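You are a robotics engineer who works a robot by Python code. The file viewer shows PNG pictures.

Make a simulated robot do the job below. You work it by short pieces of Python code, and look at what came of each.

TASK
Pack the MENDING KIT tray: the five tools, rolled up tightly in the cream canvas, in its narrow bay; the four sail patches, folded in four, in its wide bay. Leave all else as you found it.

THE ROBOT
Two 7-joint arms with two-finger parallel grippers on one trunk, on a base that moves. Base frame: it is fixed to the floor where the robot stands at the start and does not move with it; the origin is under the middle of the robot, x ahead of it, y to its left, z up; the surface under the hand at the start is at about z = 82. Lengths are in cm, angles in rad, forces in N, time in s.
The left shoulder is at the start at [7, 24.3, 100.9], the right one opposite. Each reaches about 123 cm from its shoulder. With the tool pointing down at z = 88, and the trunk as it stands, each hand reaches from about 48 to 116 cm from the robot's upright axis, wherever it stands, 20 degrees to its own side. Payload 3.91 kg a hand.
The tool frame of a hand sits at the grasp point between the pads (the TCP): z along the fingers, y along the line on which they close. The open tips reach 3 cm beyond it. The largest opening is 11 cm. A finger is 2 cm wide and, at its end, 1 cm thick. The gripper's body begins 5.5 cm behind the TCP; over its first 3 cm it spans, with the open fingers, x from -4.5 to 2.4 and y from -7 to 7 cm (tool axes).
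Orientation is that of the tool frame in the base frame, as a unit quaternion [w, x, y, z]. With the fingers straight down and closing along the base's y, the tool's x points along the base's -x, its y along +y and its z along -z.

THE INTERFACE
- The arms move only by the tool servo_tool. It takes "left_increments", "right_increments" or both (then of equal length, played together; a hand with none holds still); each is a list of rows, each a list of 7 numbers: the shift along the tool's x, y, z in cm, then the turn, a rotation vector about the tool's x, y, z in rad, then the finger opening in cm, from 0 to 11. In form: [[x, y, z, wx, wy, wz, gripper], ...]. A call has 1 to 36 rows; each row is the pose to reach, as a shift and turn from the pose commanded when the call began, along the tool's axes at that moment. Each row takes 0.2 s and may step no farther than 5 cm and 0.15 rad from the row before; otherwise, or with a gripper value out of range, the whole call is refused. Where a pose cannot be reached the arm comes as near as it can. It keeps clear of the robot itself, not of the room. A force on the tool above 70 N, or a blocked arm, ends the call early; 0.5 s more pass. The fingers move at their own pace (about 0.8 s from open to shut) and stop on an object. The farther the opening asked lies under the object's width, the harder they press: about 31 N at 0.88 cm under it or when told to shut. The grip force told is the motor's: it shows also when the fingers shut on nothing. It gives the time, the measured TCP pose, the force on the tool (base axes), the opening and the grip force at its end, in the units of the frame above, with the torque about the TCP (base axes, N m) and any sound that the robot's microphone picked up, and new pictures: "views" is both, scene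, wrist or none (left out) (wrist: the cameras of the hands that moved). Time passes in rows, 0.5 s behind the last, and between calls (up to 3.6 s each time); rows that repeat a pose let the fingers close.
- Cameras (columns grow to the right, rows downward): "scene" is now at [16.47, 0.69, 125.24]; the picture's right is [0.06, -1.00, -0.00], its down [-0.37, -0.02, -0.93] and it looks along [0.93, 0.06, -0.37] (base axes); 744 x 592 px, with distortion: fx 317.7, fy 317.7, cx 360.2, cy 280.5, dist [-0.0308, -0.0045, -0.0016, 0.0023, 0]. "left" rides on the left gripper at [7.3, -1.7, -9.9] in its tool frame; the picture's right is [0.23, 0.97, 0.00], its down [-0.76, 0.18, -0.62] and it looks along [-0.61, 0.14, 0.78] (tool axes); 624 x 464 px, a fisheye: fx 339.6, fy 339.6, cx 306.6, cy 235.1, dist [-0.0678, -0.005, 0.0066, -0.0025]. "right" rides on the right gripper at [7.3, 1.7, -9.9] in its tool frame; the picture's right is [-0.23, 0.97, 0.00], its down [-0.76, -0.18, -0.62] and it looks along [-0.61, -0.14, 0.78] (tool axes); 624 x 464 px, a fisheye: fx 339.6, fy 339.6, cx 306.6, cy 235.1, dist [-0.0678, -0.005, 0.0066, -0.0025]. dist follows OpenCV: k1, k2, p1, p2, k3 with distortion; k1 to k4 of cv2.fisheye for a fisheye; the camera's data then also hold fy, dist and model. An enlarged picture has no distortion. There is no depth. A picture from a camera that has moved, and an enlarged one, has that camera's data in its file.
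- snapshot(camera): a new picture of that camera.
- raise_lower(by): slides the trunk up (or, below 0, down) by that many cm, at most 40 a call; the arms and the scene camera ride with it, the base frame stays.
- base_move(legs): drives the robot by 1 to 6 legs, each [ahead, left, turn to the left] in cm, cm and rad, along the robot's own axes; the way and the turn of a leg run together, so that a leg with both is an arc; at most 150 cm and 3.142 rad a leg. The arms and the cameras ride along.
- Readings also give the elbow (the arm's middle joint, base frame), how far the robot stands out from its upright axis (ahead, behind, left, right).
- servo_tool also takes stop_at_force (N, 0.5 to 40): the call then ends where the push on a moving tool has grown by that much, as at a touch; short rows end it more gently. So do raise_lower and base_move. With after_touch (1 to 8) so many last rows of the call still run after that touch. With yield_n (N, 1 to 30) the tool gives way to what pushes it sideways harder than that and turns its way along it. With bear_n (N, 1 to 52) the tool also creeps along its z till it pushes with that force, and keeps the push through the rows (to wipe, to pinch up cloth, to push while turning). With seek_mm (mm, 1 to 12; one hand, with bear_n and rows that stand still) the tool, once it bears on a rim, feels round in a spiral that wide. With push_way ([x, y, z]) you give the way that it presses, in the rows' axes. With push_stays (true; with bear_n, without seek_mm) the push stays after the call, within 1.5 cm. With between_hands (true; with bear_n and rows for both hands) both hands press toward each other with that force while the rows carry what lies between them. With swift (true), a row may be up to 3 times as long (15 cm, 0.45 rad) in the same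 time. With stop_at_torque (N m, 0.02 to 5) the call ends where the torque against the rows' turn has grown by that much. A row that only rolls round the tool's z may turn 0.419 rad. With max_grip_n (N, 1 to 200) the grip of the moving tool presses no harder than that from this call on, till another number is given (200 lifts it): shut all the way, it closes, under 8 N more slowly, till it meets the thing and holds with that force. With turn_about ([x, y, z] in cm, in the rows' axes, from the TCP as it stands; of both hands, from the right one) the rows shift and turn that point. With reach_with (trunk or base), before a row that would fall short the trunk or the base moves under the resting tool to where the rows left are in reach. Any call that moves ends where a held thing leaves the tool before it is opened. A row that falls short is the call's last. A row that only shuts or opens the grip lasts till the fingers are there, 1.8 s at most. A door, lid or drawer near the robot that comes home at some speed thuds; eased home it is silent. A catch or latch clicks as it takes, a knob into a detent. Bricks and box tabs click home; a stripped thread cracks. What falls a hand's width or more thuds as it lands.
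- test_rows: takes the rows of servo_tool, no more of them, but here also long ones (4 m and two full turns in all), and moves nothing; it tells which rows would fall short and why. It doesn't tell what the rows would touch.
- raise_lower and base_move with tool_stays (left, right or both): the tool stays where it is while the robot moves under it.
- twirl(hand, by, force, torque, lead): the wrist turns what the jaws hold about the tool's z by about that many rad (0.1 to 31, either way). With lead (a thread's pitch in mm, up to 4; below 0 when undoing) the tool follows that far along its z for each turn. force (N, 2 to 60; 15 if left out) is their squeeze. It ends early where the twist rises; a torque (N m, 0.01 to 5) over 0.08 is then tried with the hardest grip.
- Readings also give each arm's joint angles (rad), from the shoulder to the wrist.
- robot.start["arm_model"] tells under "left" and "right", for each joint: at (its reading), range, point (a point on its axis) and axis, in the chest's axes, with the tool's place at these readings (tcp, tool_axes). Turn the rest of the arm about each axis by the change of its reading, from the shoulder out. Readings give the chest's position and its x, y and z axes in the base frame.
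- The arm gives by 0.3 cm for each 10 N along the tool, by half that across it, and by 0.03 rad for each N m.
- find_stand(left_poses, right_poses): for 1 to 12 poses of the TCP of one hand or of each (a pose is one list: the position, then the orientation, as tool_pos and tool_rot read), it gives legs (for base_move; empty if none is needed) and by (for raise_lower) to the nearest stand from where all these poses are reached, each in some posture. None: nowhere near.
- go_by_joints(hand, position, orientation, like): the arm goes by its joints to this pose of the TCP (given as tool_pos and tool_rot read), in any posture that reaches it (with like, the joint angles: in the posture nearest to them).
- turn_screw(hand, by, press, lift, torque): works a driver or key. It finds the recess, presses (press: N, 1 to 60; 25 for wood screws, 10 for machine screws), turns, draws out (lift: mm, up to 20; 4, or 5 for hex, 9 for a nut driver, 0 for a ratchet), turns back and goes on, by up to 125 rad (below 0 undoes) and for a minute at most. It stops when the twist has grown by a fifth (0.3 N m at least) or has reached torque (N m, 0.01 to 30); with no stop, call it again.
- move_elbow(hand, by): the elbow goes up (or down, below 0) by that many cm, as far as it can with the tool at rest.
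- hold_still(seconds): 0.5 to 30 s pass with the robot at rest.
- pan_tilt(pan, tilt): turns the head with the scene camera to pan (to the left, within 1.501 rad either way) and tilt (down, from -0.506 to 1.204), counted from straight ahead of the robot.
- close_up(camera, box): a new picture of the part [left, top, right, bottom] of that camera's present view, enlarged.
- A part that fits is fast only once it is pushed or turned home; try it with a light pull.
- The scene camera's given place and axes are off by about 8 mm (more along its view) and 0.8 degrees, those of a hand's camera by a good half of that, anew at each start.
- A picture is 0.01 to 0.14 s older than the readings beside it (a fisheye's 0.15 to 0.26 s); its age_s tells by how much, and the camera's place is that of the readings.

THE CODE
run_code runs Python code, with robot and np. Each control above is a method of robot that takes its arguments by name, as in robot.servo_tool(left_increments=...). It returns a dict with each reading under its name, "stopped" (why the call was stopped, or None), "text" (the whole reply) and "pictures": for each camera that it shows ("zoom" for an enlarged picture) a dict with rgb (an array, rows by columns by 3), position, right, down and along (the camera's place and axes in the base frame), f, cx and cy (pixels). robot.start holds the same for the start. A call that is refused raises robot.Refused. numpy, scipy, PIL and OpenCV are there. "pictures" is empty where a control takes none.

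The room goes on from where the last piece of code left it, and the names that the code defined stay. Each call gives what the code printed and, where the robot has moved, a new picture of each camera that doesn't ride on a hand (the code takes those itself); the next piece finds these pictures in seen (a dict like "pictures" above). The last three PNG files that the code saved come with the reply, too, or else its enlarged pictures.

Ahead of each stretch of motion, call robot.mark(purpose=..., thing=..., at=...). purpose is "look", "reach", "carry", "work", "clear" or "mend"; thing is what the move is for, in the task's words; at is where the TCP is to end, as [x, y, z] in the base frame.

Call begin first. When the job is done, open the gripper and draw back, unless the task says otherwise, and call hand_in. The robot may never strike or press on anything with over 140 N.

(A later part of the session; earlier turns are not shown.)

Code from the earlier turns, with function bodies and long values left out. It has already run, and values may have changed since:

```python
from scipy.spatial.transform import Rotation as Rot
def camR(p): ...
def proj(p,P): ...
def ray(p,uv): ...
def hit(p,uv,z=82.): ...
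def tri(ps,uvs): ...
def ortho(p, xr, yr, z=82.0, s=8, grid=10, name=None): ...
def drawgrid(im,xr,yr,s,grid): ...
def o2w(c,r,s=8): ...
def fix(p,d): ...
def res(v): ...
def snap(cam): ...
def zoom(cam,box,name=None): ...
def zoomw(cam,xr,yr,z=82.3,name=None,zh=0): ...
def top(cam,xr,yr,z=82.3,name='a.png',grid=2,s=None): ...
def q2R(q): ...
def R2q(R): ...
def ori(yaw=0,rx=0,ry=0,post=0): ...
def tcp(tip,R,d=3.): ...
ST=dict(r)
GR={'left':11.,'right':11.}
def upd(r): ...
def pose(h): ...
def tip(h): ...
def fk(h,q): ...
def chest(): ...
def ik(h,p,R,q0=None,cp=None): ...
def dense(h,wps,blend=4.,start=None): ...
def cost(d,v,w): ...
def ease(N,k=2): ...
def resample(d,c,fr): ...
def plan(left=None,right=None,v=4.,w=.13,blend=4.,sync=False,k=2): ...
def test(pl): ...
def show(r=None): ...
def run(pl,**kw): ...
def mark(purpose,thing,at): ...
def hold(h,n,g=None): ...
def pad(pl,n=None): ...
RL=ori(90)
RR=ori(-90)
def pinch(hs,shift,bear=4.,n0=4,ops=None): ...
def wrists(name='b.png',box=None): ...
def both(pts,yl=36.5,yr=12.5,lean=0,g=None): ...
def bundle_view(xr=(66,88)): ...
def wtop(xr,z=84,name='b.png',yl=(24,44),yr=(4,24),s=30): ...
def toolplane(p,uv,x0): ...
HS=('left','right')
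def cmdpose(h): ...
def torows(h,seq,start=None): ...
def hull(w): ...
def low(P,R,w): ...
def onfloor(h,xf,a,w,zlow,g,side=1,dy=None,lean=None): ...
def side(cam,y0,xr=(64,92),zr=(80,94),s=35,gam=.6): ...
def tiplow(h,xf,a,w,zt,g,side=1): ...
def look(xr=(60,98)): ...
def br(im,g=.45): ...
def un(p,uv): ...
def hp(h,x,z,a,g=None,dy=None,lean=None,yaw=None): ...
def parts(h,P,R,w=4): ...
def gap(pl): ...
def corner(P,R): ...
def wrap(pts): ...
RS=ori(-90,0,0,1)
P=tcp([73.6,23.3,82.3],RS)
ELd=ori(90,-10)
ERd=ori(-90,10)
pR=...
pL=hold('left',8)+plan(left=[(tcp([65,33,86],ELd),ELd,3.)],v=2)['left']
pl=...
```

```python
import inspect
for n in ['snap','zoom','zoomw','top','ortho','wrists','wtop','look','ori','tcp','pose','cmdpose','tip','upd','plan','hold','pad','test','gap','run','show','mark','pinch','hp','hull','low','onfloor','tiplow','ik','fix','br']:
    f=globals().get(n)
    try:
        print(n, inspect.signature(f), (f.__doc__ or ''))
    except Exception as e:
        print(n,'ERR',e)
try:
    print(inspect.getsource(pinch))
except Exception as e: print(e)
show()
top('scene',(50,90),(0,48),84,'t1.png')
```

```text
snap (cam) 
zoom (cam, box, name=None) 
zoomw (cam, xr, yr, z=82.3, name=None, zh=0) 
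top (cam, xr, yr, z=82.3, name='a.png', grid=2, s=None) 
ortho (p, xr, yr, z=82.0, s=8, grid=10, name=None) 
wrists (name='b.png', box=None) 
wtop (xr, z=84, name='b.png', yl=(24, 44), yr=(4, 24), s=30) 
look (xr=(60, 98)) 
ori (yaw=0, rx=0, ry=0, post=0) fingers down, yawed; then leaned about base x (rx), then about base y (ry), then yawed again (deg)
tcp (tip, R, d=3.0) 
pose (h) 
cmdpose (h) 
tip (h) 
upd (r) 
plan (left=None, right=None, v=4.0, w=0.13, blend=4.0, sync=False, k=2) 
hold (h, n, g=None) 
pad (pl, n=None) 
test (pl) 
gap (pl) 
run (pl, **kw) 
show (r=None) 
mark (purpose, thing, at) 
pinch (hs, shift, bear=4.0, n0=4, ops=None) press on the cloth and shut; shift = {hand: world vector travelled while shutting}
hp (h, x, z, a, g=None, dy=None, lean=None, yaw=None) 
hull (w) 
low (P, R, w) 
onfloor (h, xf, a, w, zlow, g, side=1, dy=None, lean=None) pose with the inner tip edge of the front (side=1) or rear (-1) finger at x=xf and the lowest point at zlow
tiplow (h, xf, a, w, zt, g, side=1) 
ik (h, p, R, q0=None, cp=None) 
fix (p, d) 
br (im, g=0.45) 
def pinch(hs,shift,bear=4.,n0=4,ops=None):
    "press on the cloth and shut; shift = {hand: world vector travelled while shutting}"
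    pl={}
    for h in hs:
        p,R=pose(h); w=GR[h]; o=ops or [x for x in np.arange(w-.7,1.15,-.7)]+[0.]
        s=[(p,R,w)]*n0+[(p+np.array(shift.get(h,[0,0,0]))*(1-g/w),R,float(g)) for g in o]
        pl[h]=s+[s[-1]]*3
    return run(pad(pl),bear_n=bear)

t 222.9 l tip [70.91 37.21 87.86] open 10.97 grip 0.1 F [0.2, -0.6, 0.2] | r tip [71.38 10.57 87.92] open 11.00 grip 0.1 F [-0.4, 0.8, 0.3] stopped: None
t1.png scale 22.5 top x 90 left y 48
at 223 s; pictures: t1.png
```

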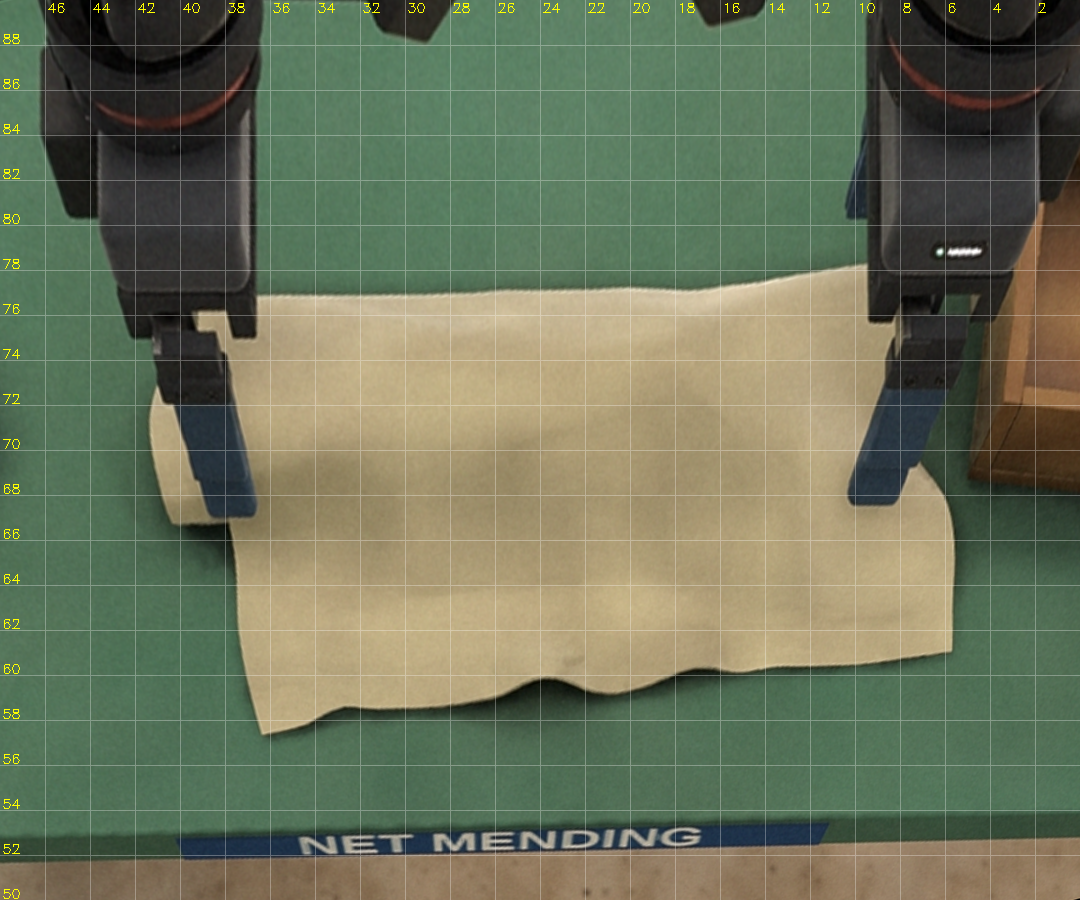

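```python
wrists('b.png')
from PIL import Image
p_=snap('scene'); Image.fromarray(p_['rgb']).resize((1488,1184)).save('s.png')
```

```text
at 223 s; pictures: b.png, s.png
```

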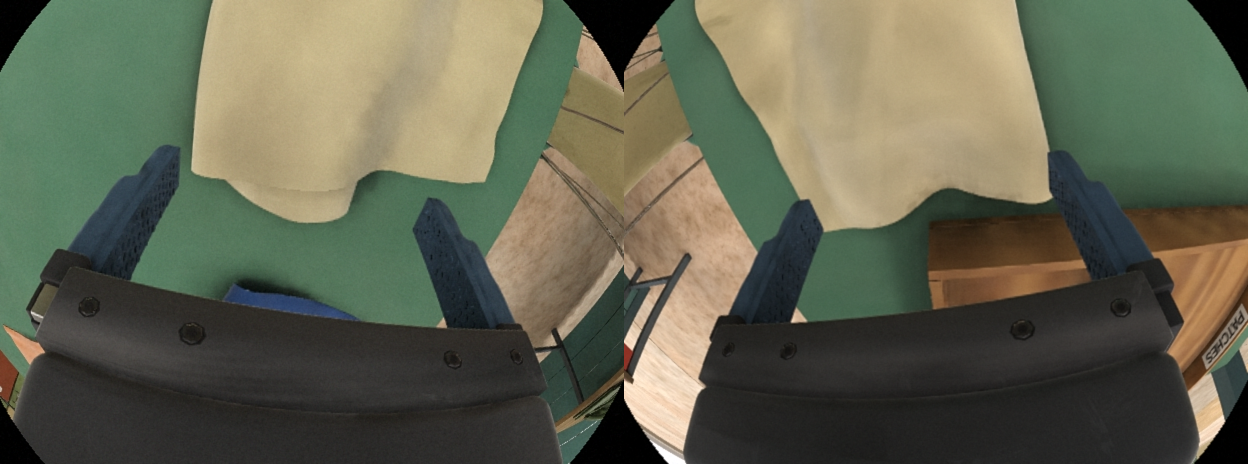

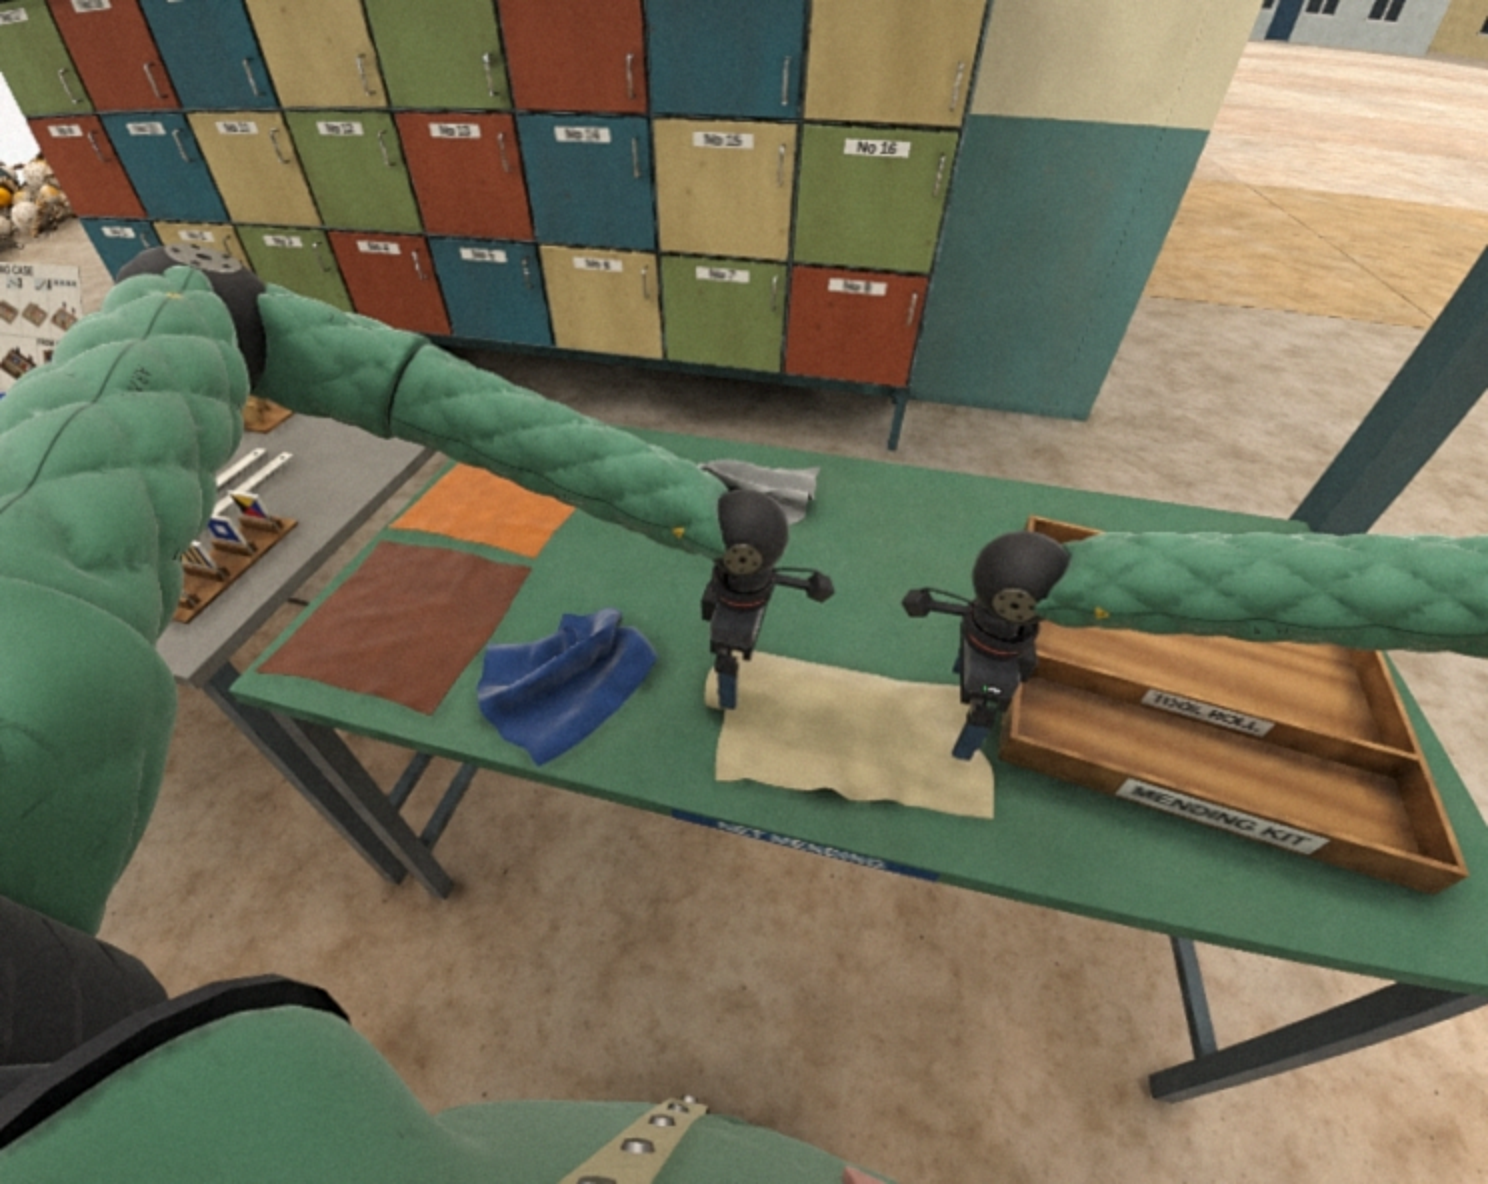

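```python
import time
YC=23.
XR={'left':62.3,'right':63.8}
A_=-3.5
def cin(h,w,zl): return onfloor(h,XR[h],A_,w,zl,w,side=-1,dy=8.3,lean=12)
pl=plan(**{h:[cin(h,1.2,87.2),cin(h,1.2,82.4)] for h in HS},v=3.,blend=2.5)
print(len(pl['left']),gap(pl).min(),test(pl)['text'][:300])
for h in HS: print(h,[round(g,1) for _,_,g in pl[h]], pl[h][-1][0])
```

```text
7 3.9 every row is in reach
left [1.2, 1.2, 1.2, 1.2, 1.2, 1.2, 1.2] [62.72  31.924 85.589]
right [1.2, 1.2, 1.2, 1.2, 1.2, 1.2, 1.2] [64.22  14.076 85.589]
at 223 s; pictures: scene
```

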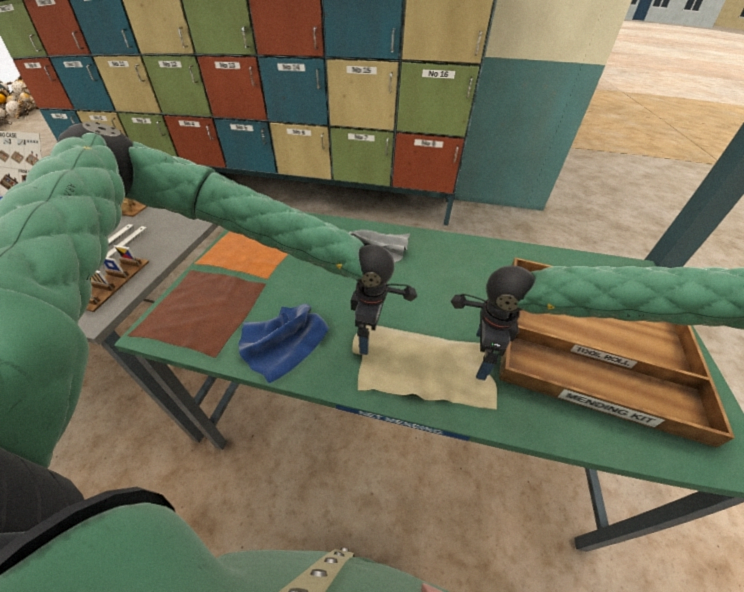

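```python
mark('reach','tail of the cream canvas',[63.5,23,85.6])
pl=plan(**{h:[cin(h,1.2,87.2),cin(h,1.2,82.4)] for h in HS},v=2.4,blend=2.5)
r=run(pl)
top('scene',(52,88),(0,48),83,'a.png')
wrists('b.png')
```

```text
t 224.9 l tip [62.88 31.33 82.63] open 1.25 grip 0.1 F [0.2, -0.8, 0.1] | r tip [64.37 14.64 82.65] open 1.22 grip 0.0 F [0.0, 0.6, 0.3] stopped: None
    ["left joints allow a turn about the tool's z of: [3.316, -4.014]", "right joints allow a turn about the tool's z of: [3.316, -3.142]"]
a.png scale 22.92 top x 88 left y 48
at 225 s; pictures: scene, a.png, b.png
```

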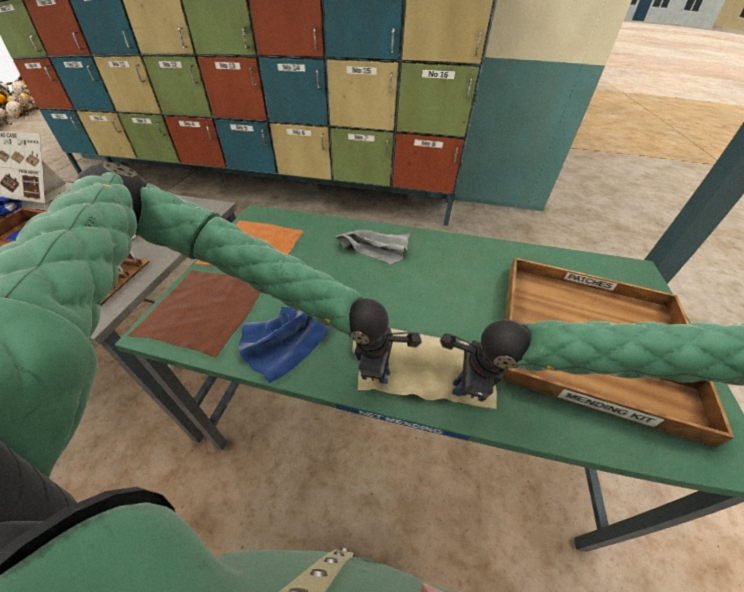

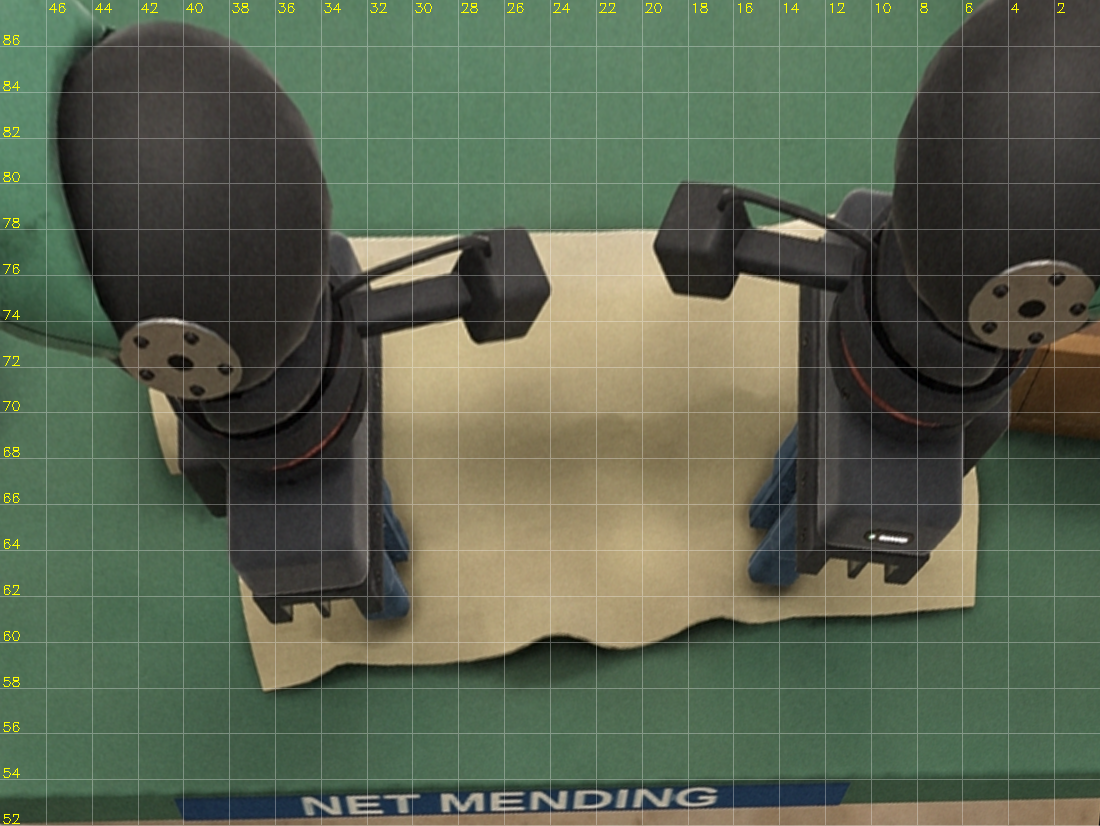

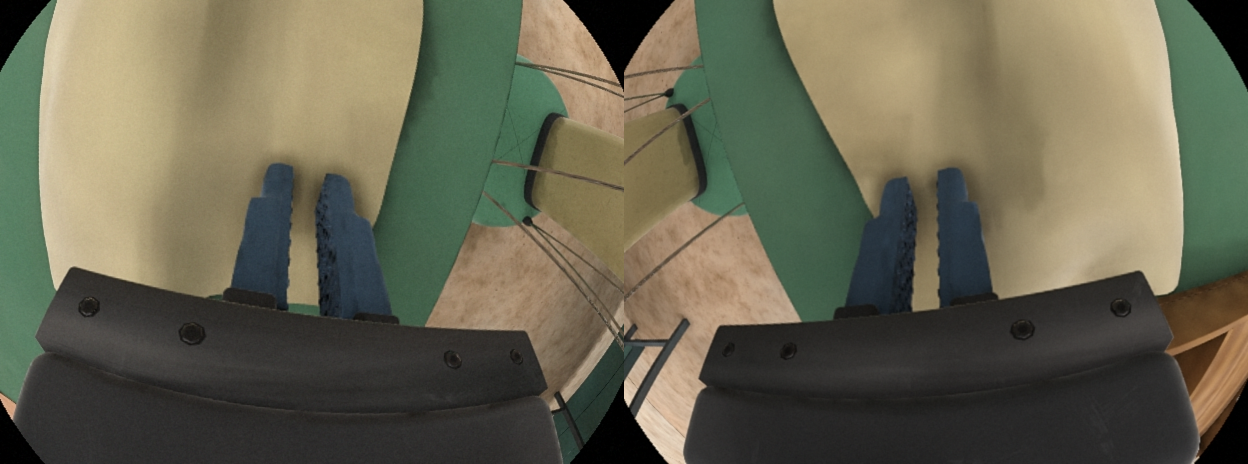

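```python
mark('work','cream canvas roll: draw it tight',[68,23,85.6])
pl={}
for h in HS:
    s=[cin(h,1.2,82.4)]*4+[cin(h,float(w_),82.4) for w_ in np.linspace(1.9,9.5,11)]
    pl[h]=s+[s[-1]]*2
r=run(pl,bear_n=6)
top('scene',(52,88),(0,48),83,'a.png')
wrists('b.png')
```

```text
t 228.4 l tip [67.   31.2  82.62] open 9.39 grip 0.0 F [-1.6, -0.1, 5.9] | r tip [68.41 14.79 82.46] open 9.59 grip 1.5 F [-4.3, 0.1, 4.2] stopped: None
    ['left_mean force: [-1.74, -0.17, 5.49]', 'right_mean force: [-4.53, 0.15, 4.22]', "left joints allow a turn about the tool's z of: [3.142, -3.316]", "right joints allow a turn about the tool's z of: [3.316, -3.142]"]
a.png scale 22.92 top x 88 left y 48
at 228 s; pictures: scene, a.png, b.png
```

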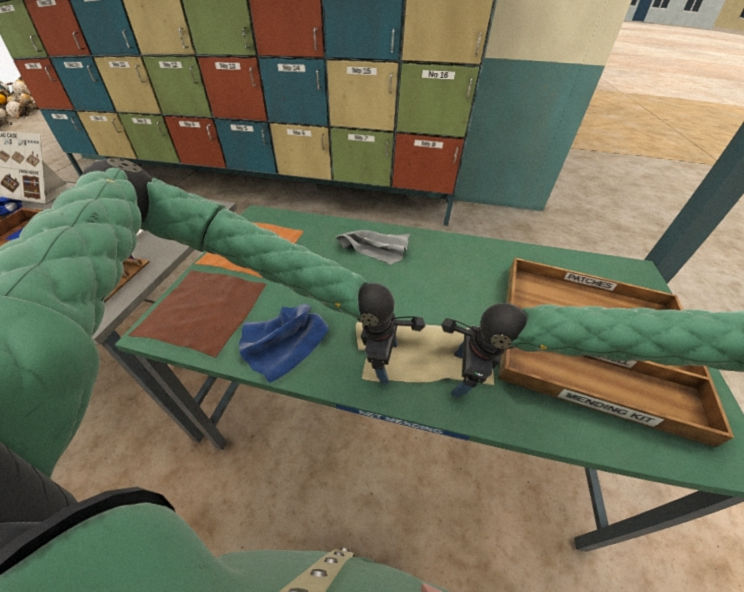

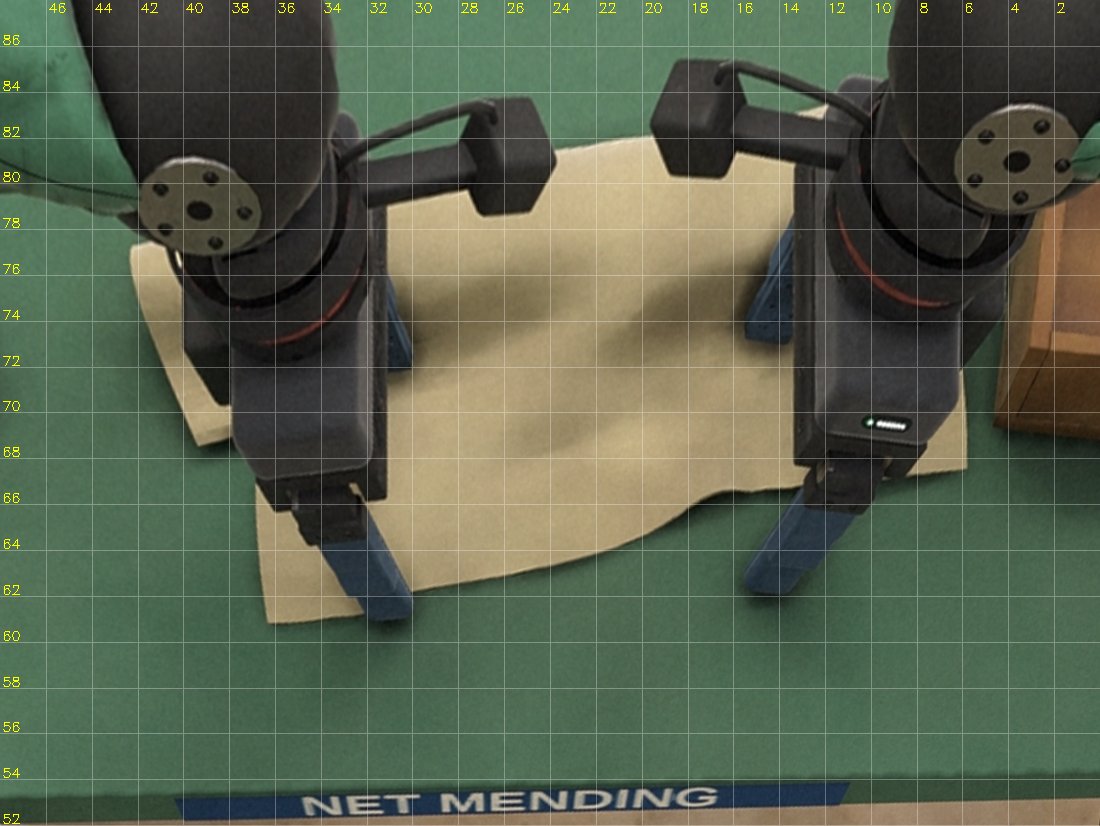

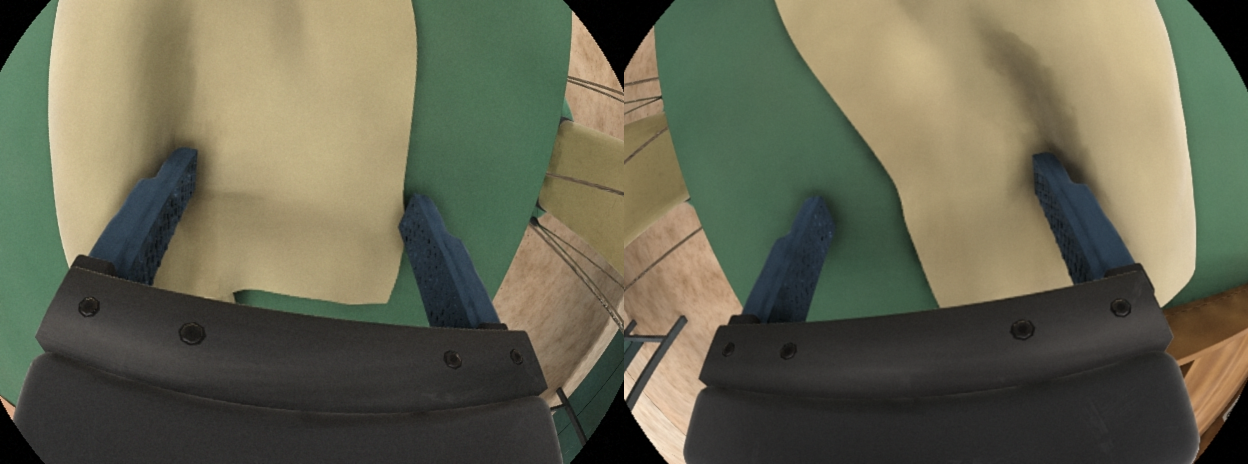

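```python
nrm=np.array([np.cos(np.radians(10)),np.sin(np.radians(10)),0])
E={'left':np.array([62.0,33.,82.]),'right':np.array([67.6,11.,82.])}
W={'left':3.4,'right':3.0}
RP={'left':ori(90,0,0,10),'right':ori(-90,0,0,10)}
wp={}
for h in HS:
    c=E[h]+nrm*(.6+W[h]/2)
    p0,R0_=pose(h)
    wp[h]=[(p0+[0,0,3.],R0_,GR[h]),(tcp(c+[0,0,4.],RP[h]),RP[h],W[h]),(tcp(c+[0,0,1.0],RP[h]),RP[h],W[h])]
pl=plan(**wp,v=2.2,blend=2.)
print(len(pl['left']),gap(pl).min(),test(pl)['text'][:200])
if gap(pl).min()>2.4:
    mark('reach','edge of the cream canvas',[67,22,86])
    r=run(pl)
    top('scene',(54,90),(0,48),82.3,'a.png')
    wtop((56,86),82.3,'b.png',yl=(24,44),yr=(2,22),s=28)
```

```text
7 3.7 every row is in reach
t 230.3 l tip [64.33 33.38 83.  ] open 3.41 grip 0.0 F [0.2, -0.4, 0.4] | r tip [69.75 11.42 82.94] open 3.04 grip 0.1 F [0.0, 0.8, 0.1] stopped: None
    ["left joints allow a turn about the tool's z of: [3.316, -2.967]", "right joints allow a turn about the tool's z of: [3.491, -2.793]"]
a.png scale 22.92 top x 90 left y 48
at 230 s; pictures: scene, a.png, b.png
```

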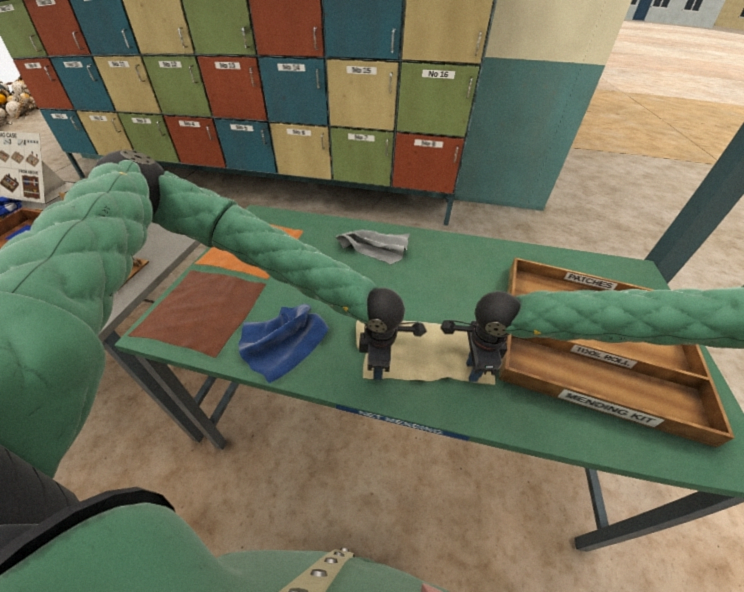

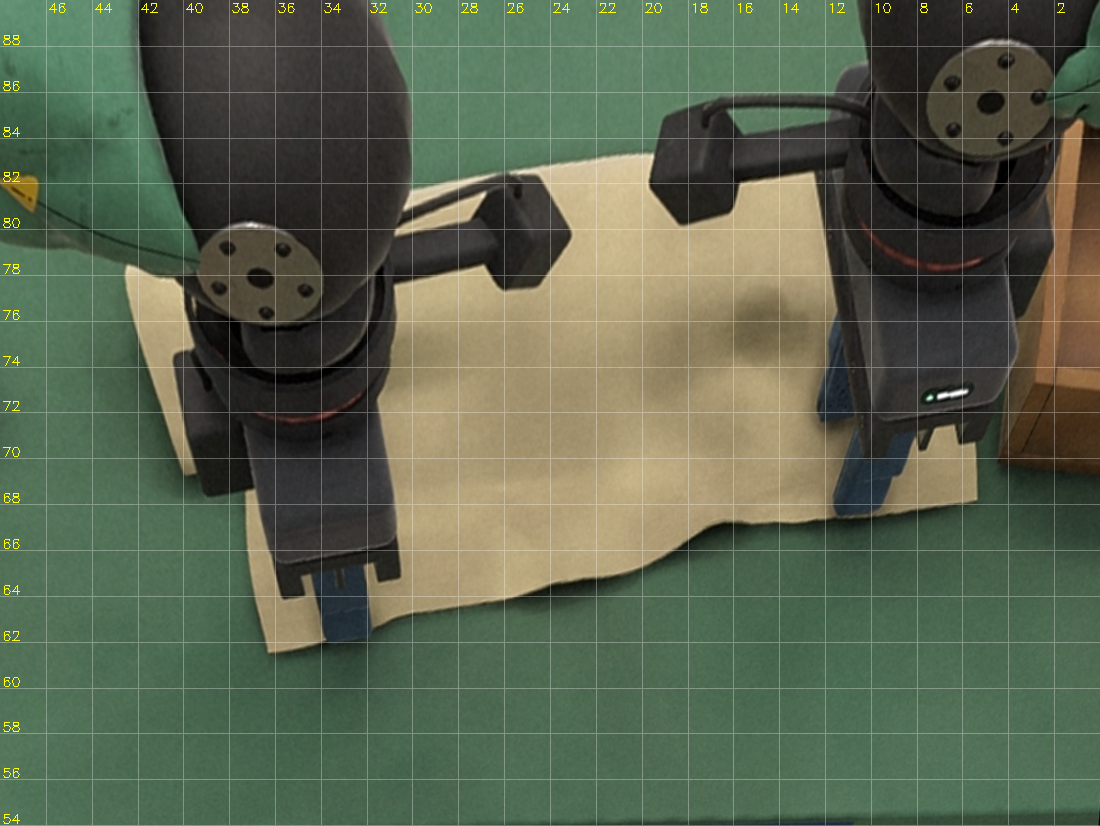

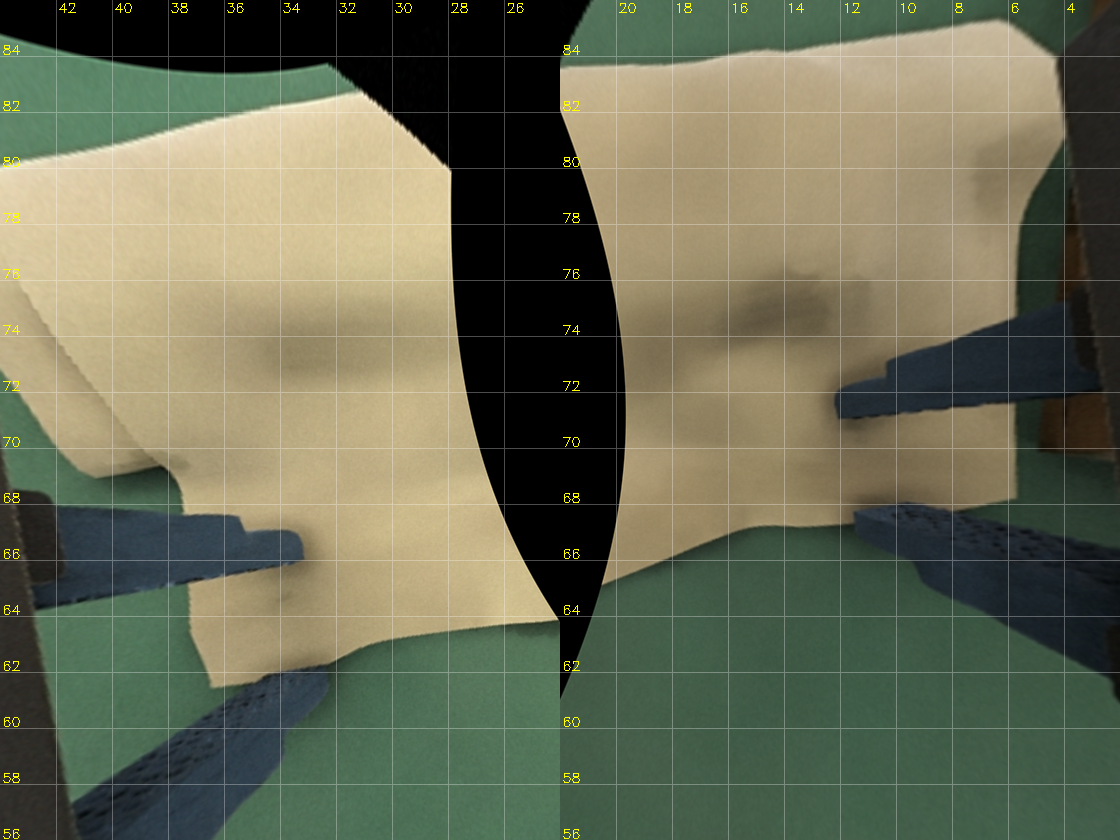

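```python
mark('reach','edge of the cream canvas',[68.5,22.5,85.2])
r=pinch(HS,{'left':nrm*1.5,'right':nrm*1.0},bear=4,n0=6)
wrists('b.png')
top('scene',(54,90),(0,48),82.3,'a.png')
```

```text
t 233.0 l tip [65.79 33.59 82.2 ] open 0.00 grip 24.9 F [-0.8, -0.7, 3.5] | r tip [70.73 11.57 82.18] open 0.18 grip 0.7 F [-1.3, 0.3, 4.5] stopped: None
    ['left_mean force: [-0.85, -0.66, 3.92]', 'right_mean force: [-1.24, 0.33, 4.55]', "left joints allow a turn about the tool's z of: [3.316, -2.967]", "right joints allow a turn about the tool's z of: [3.491, -2.793]"]
a.png scale 22.92 top x 90 left y 48
at 233 s; pictures: scene, b.png, a.png
```

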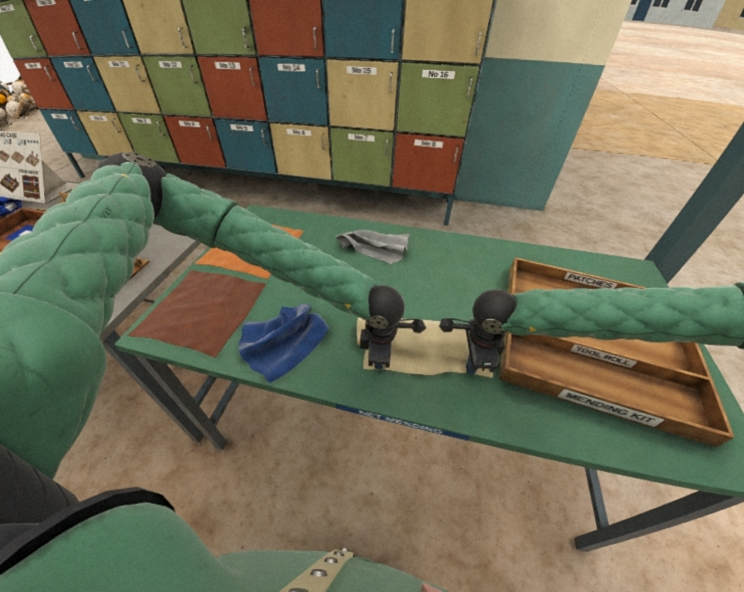

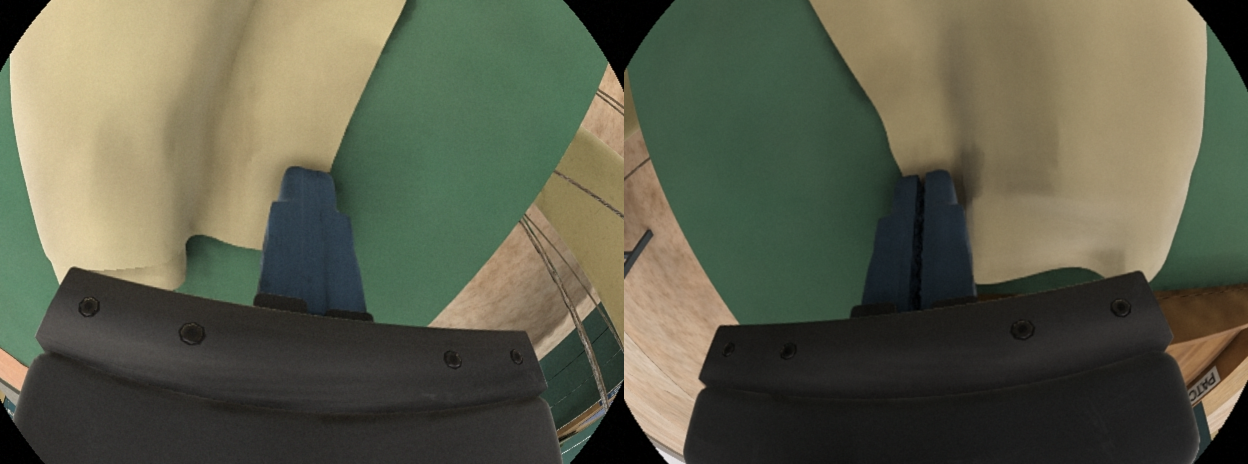

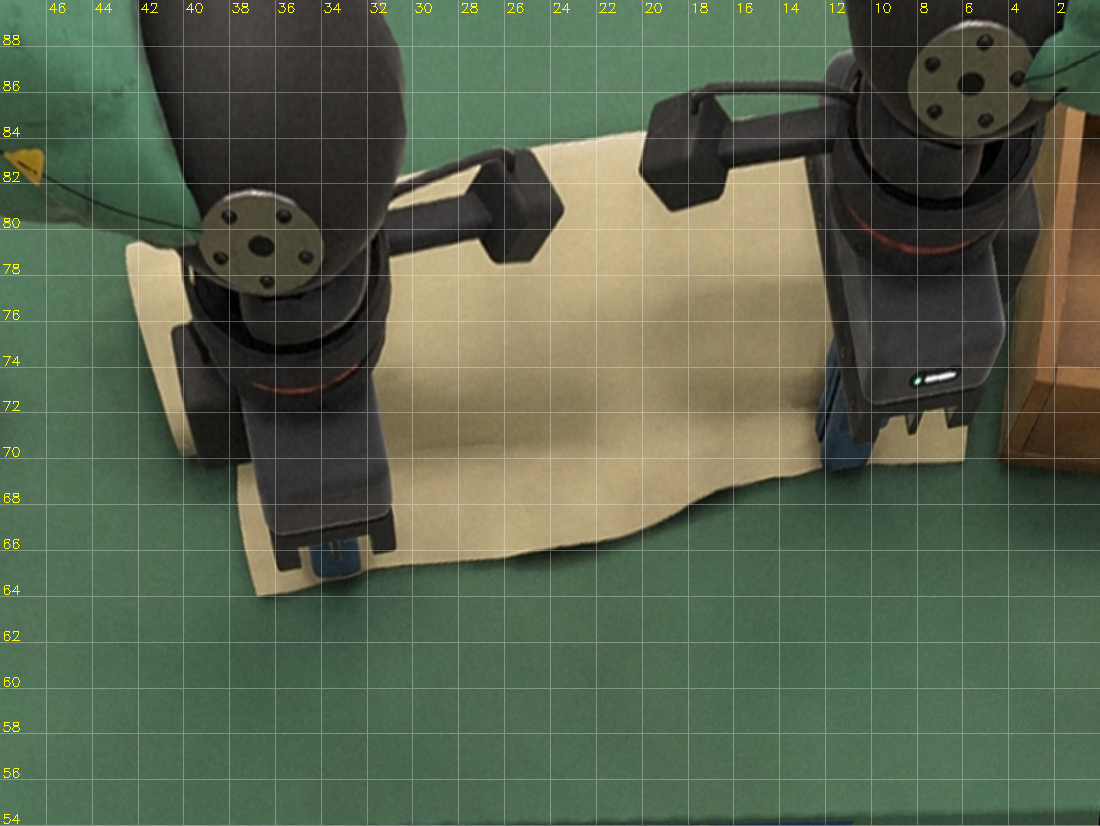

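```python
print(ST['left_wrist_torque'] if 'left_wrist_torque' in ST else [k for k in ST if 'left' in k])
RL7=ori(90,0,0.3,7); n7=np.array([np.cos(np.radians(7)),np.sin(np.radians(7)),0])
c=np.array([65.8,24.5,82.])+n7*(.6+2.05)
pL,RL_=pose('left'); pR,RR_=pose('right')
RS=ori(0,0,0,8)
wl=[(pL+[0,0,2.],RL_,1.5),(tcp(c+[0,0,2.4],RL7),RL7,4.1),(tcp(c+[0,0,.5],RL7),RL7,4.1)]
wr=[(pR+[0,0,3.],RR_,1.5),(pR+[2,-4,9.],ori(-70,0,0,8),11.),(tcp([80,-1,95],RS),RS,11.)]
pr=plan(right=wr,v=3.,w=.14,blend=3.)['right']; pq=plan(left=wl,v=1.5,blend=1.5)['left']
pl=pad({'left':pq,'right':pr})
print(len(pq),len(pr),gap(pl),test(pl)['text'][:200])
```

```text
[0.02, 0.06, 0.01]
11 15 [ 4.6  4.8  4.6  4.9  5.9  5.9  6.2  6.6  7.6  8.8  9.4 10.  10.8 11.4 11.8] every row is in reach
at 233 s; pictures: scene
```

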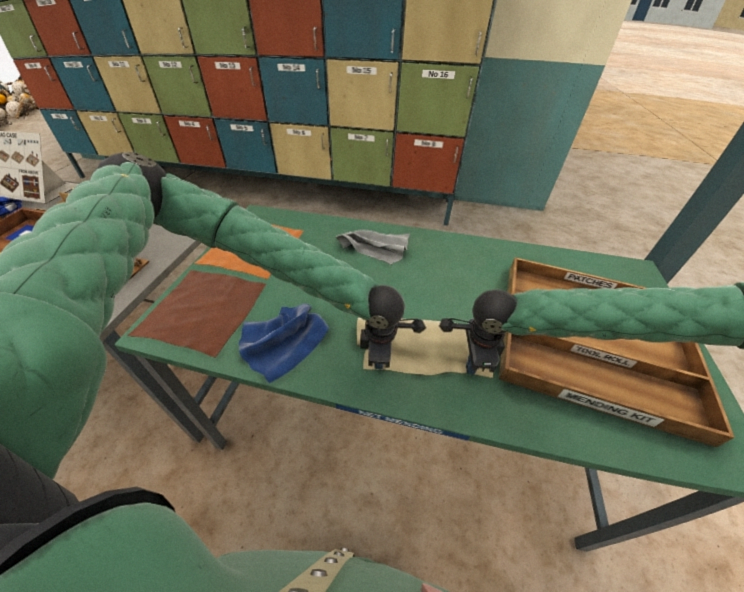

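```python
wl=[(pL+[0,0,.6],RL_,0.),(pL+[0,0,2.],RL_,2.),(tcp(c+[0,0,2.4],RL7),RL7,4.1),(tcp(c+[0,0,.5],RL7),RL7,4.1)]
wr=[(pR+[0,0,.6],RR_,0.),(pR+[0,0,3.],RR_,2.),(pR+[2,-4,9.],ori(-70,0,0,8),11.),(tcp([80,-1,95],RS),RS,11.)]
pr=plan(right=wr,v=3.,w=.14,blend=3.)['right']; pq=plan(left=wl,v=1.4,blend=1.5)['left']
pl=pad({'left':pq,'right':pr})
print(len(pq),len(pr),gap(pl).min())
mark('mend','edge of the cream canvas',tcp(c+[0,0,.5],RL7))
r=run(pl); T0=np.array(ST['left_wrist_torque']); F0=np.array(ST['left_wrist_force']); print(T0,F0)
top('scene',(54,90),(0,48),82.3,'a.png')
ortho(snap('left'),(58,82),(14,40),z=82.3,s=30,grid=2,name='b.png')
```

```text
11 15 4.6
t 237.1 l tip [68.41 24.77 82.5 ] open 4.06 grip 0.0 F [0.3, -0.5, 0.4] | r tip [79.93 -1.04 95.02] open 11.00 grip 0.0 F [0.0, 0.7, 0.3] stopped: None
    ["left joints allow a turn about the tool's z of: [3.142, -2.967]", "right joints allow a turn about the tool's z of: [5.236, -0.698]"]
[ 0.06  0.04 -0.01] [ 0.3 -0.5  0.4]
a.png scale 22.92 top x 90 left y 48
at 237 s; pictures: scene, a.png, b.png
```

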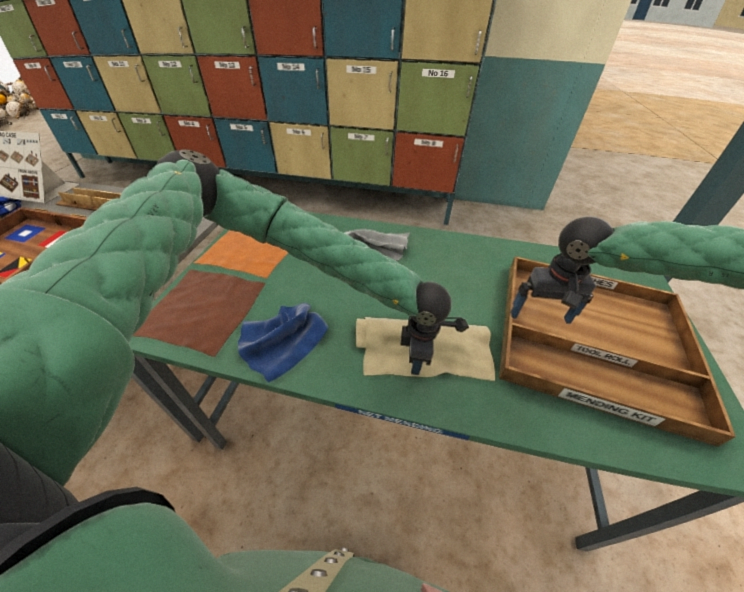

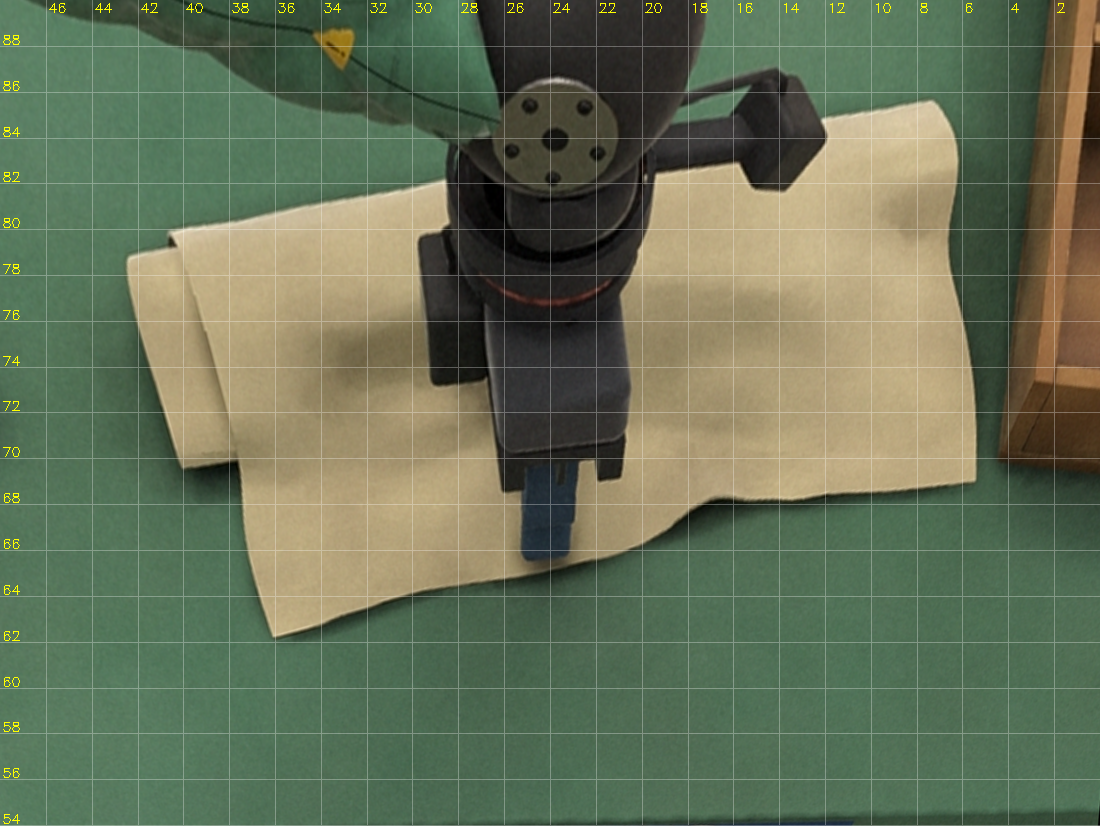

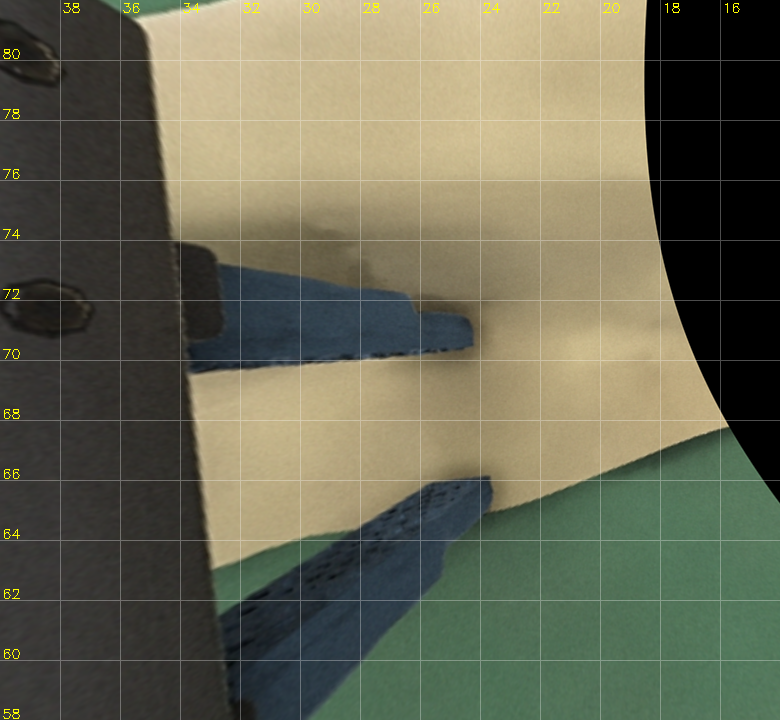

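```python
r=run({'left':hold('left',5)},bear_n=10)
def share(h,T0,F0,n):
    T=np.array(ST[h+'_wrist_torque'])-T0; F=np.array(ST[h+'_wrist_force'])-F0
    # contact at tip level: T = r x F, r = s*n + 3*z_tool
    p,R=pose(h); zt=R.apply([0,0,.03]); Tr=T-np.cross(zt,F); c=np.cross(n,F)
    return float(Tr@c/(c@c))*100,T,F
print(share('left',T0,F0,n7))
```

```text
t 238.3 l tip [68.47 24.75 82.24] open 4.03 grip 0.1 F [-2.3, 0.9, 10.3] | r tip [79.92 -1.07 95.04] open 11.00 grip 0.1 F [0.0, 0.5, 0.2] stopped: None
    ['left_mean force: [-0.99, 0.28, 7.46]', 'right_mean force: [-0.05, 0.65, 0.27]', "left joints allow a turn about the tool's z of: [3.142, -2.967]"]
(3.1092506709885868, array([-0.01, -0.24,  0.05]), array([-2.6,  1.4,  9.9]))
at 238 s; pictures: scene
```

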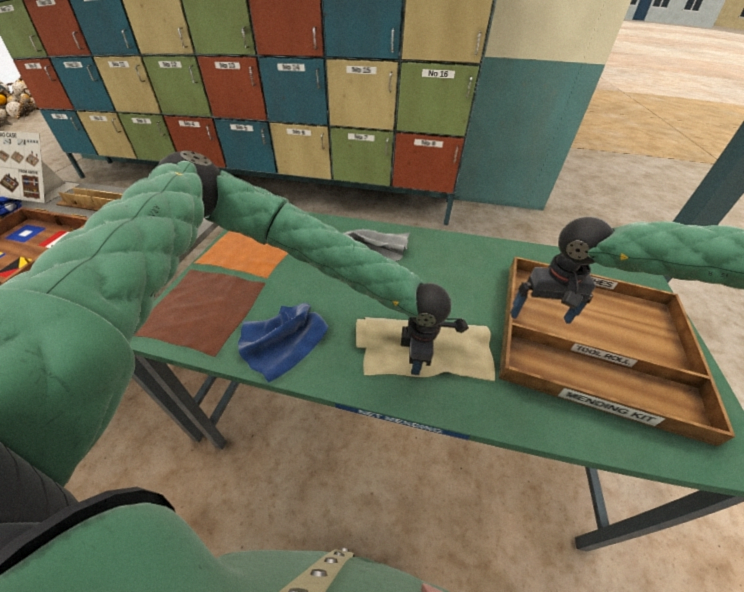

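```python
p1,R1=pose('left'); ax=np.cross([0,0,1],n7)
R2=Rot.from_rotvec(-ax*np.radians(1.0))*R1
p2=tcp(tip('left'),R2)
r=run({'left':[(p2,R2,4.1)]*3},bear_n=10)
s_=share('left',T0,F0,n7); print(s_)
if abs(s_[0])<1.7:
    r=pinch(['left'],{'left':n7*1.0},bear=10,n0=1)
    top('scene',(54,90),(0,48),82.3,'a.png')
    zoom('left',[150,50,470,290],'b.png')
```

```text
t 239.1 l tip [68.45 24.77 82.23] open 4.06 grip 0.1 F [0.3, -1.1, 7.1] | r tip [79.9  -1.08 95.07] open 11.00 grip 0.0 F [-0.2, 0.6, 0.6] stopped: None
    ['left_mean force: [-0.35, -1.14, 6.57]', 'right_mean force: [-0.03, 0.6, 0.39]', "left joints allow a turn about the tool's z of: [3.142, -2.967]"]
(0.7691412483658135, array([-0.05, -0.06,  0.01]), array([ 0. , -0.6,  6.7]))
t 241.2 l tip [69.34 24.83 82.19] open 0.83 grip 22.9 F [-1.8, -2.3, 9.2] | r tip [79.92 -1.08 95.05] open 11.00 grip 0.1 F [-0.2, 0.7, 0.4] stopped: None
    ['left_mean force: [-2.38, -0.58, 9.74]', 'right_mean force: [-0.21, 0.7, 0.52]', "left joints allow a turn about the tool's z of: [3.142, -3.491]"]
a.png scale 22.92 top x 90 left y 48
at 241 s; pictures: scene, a.png, b.png
```

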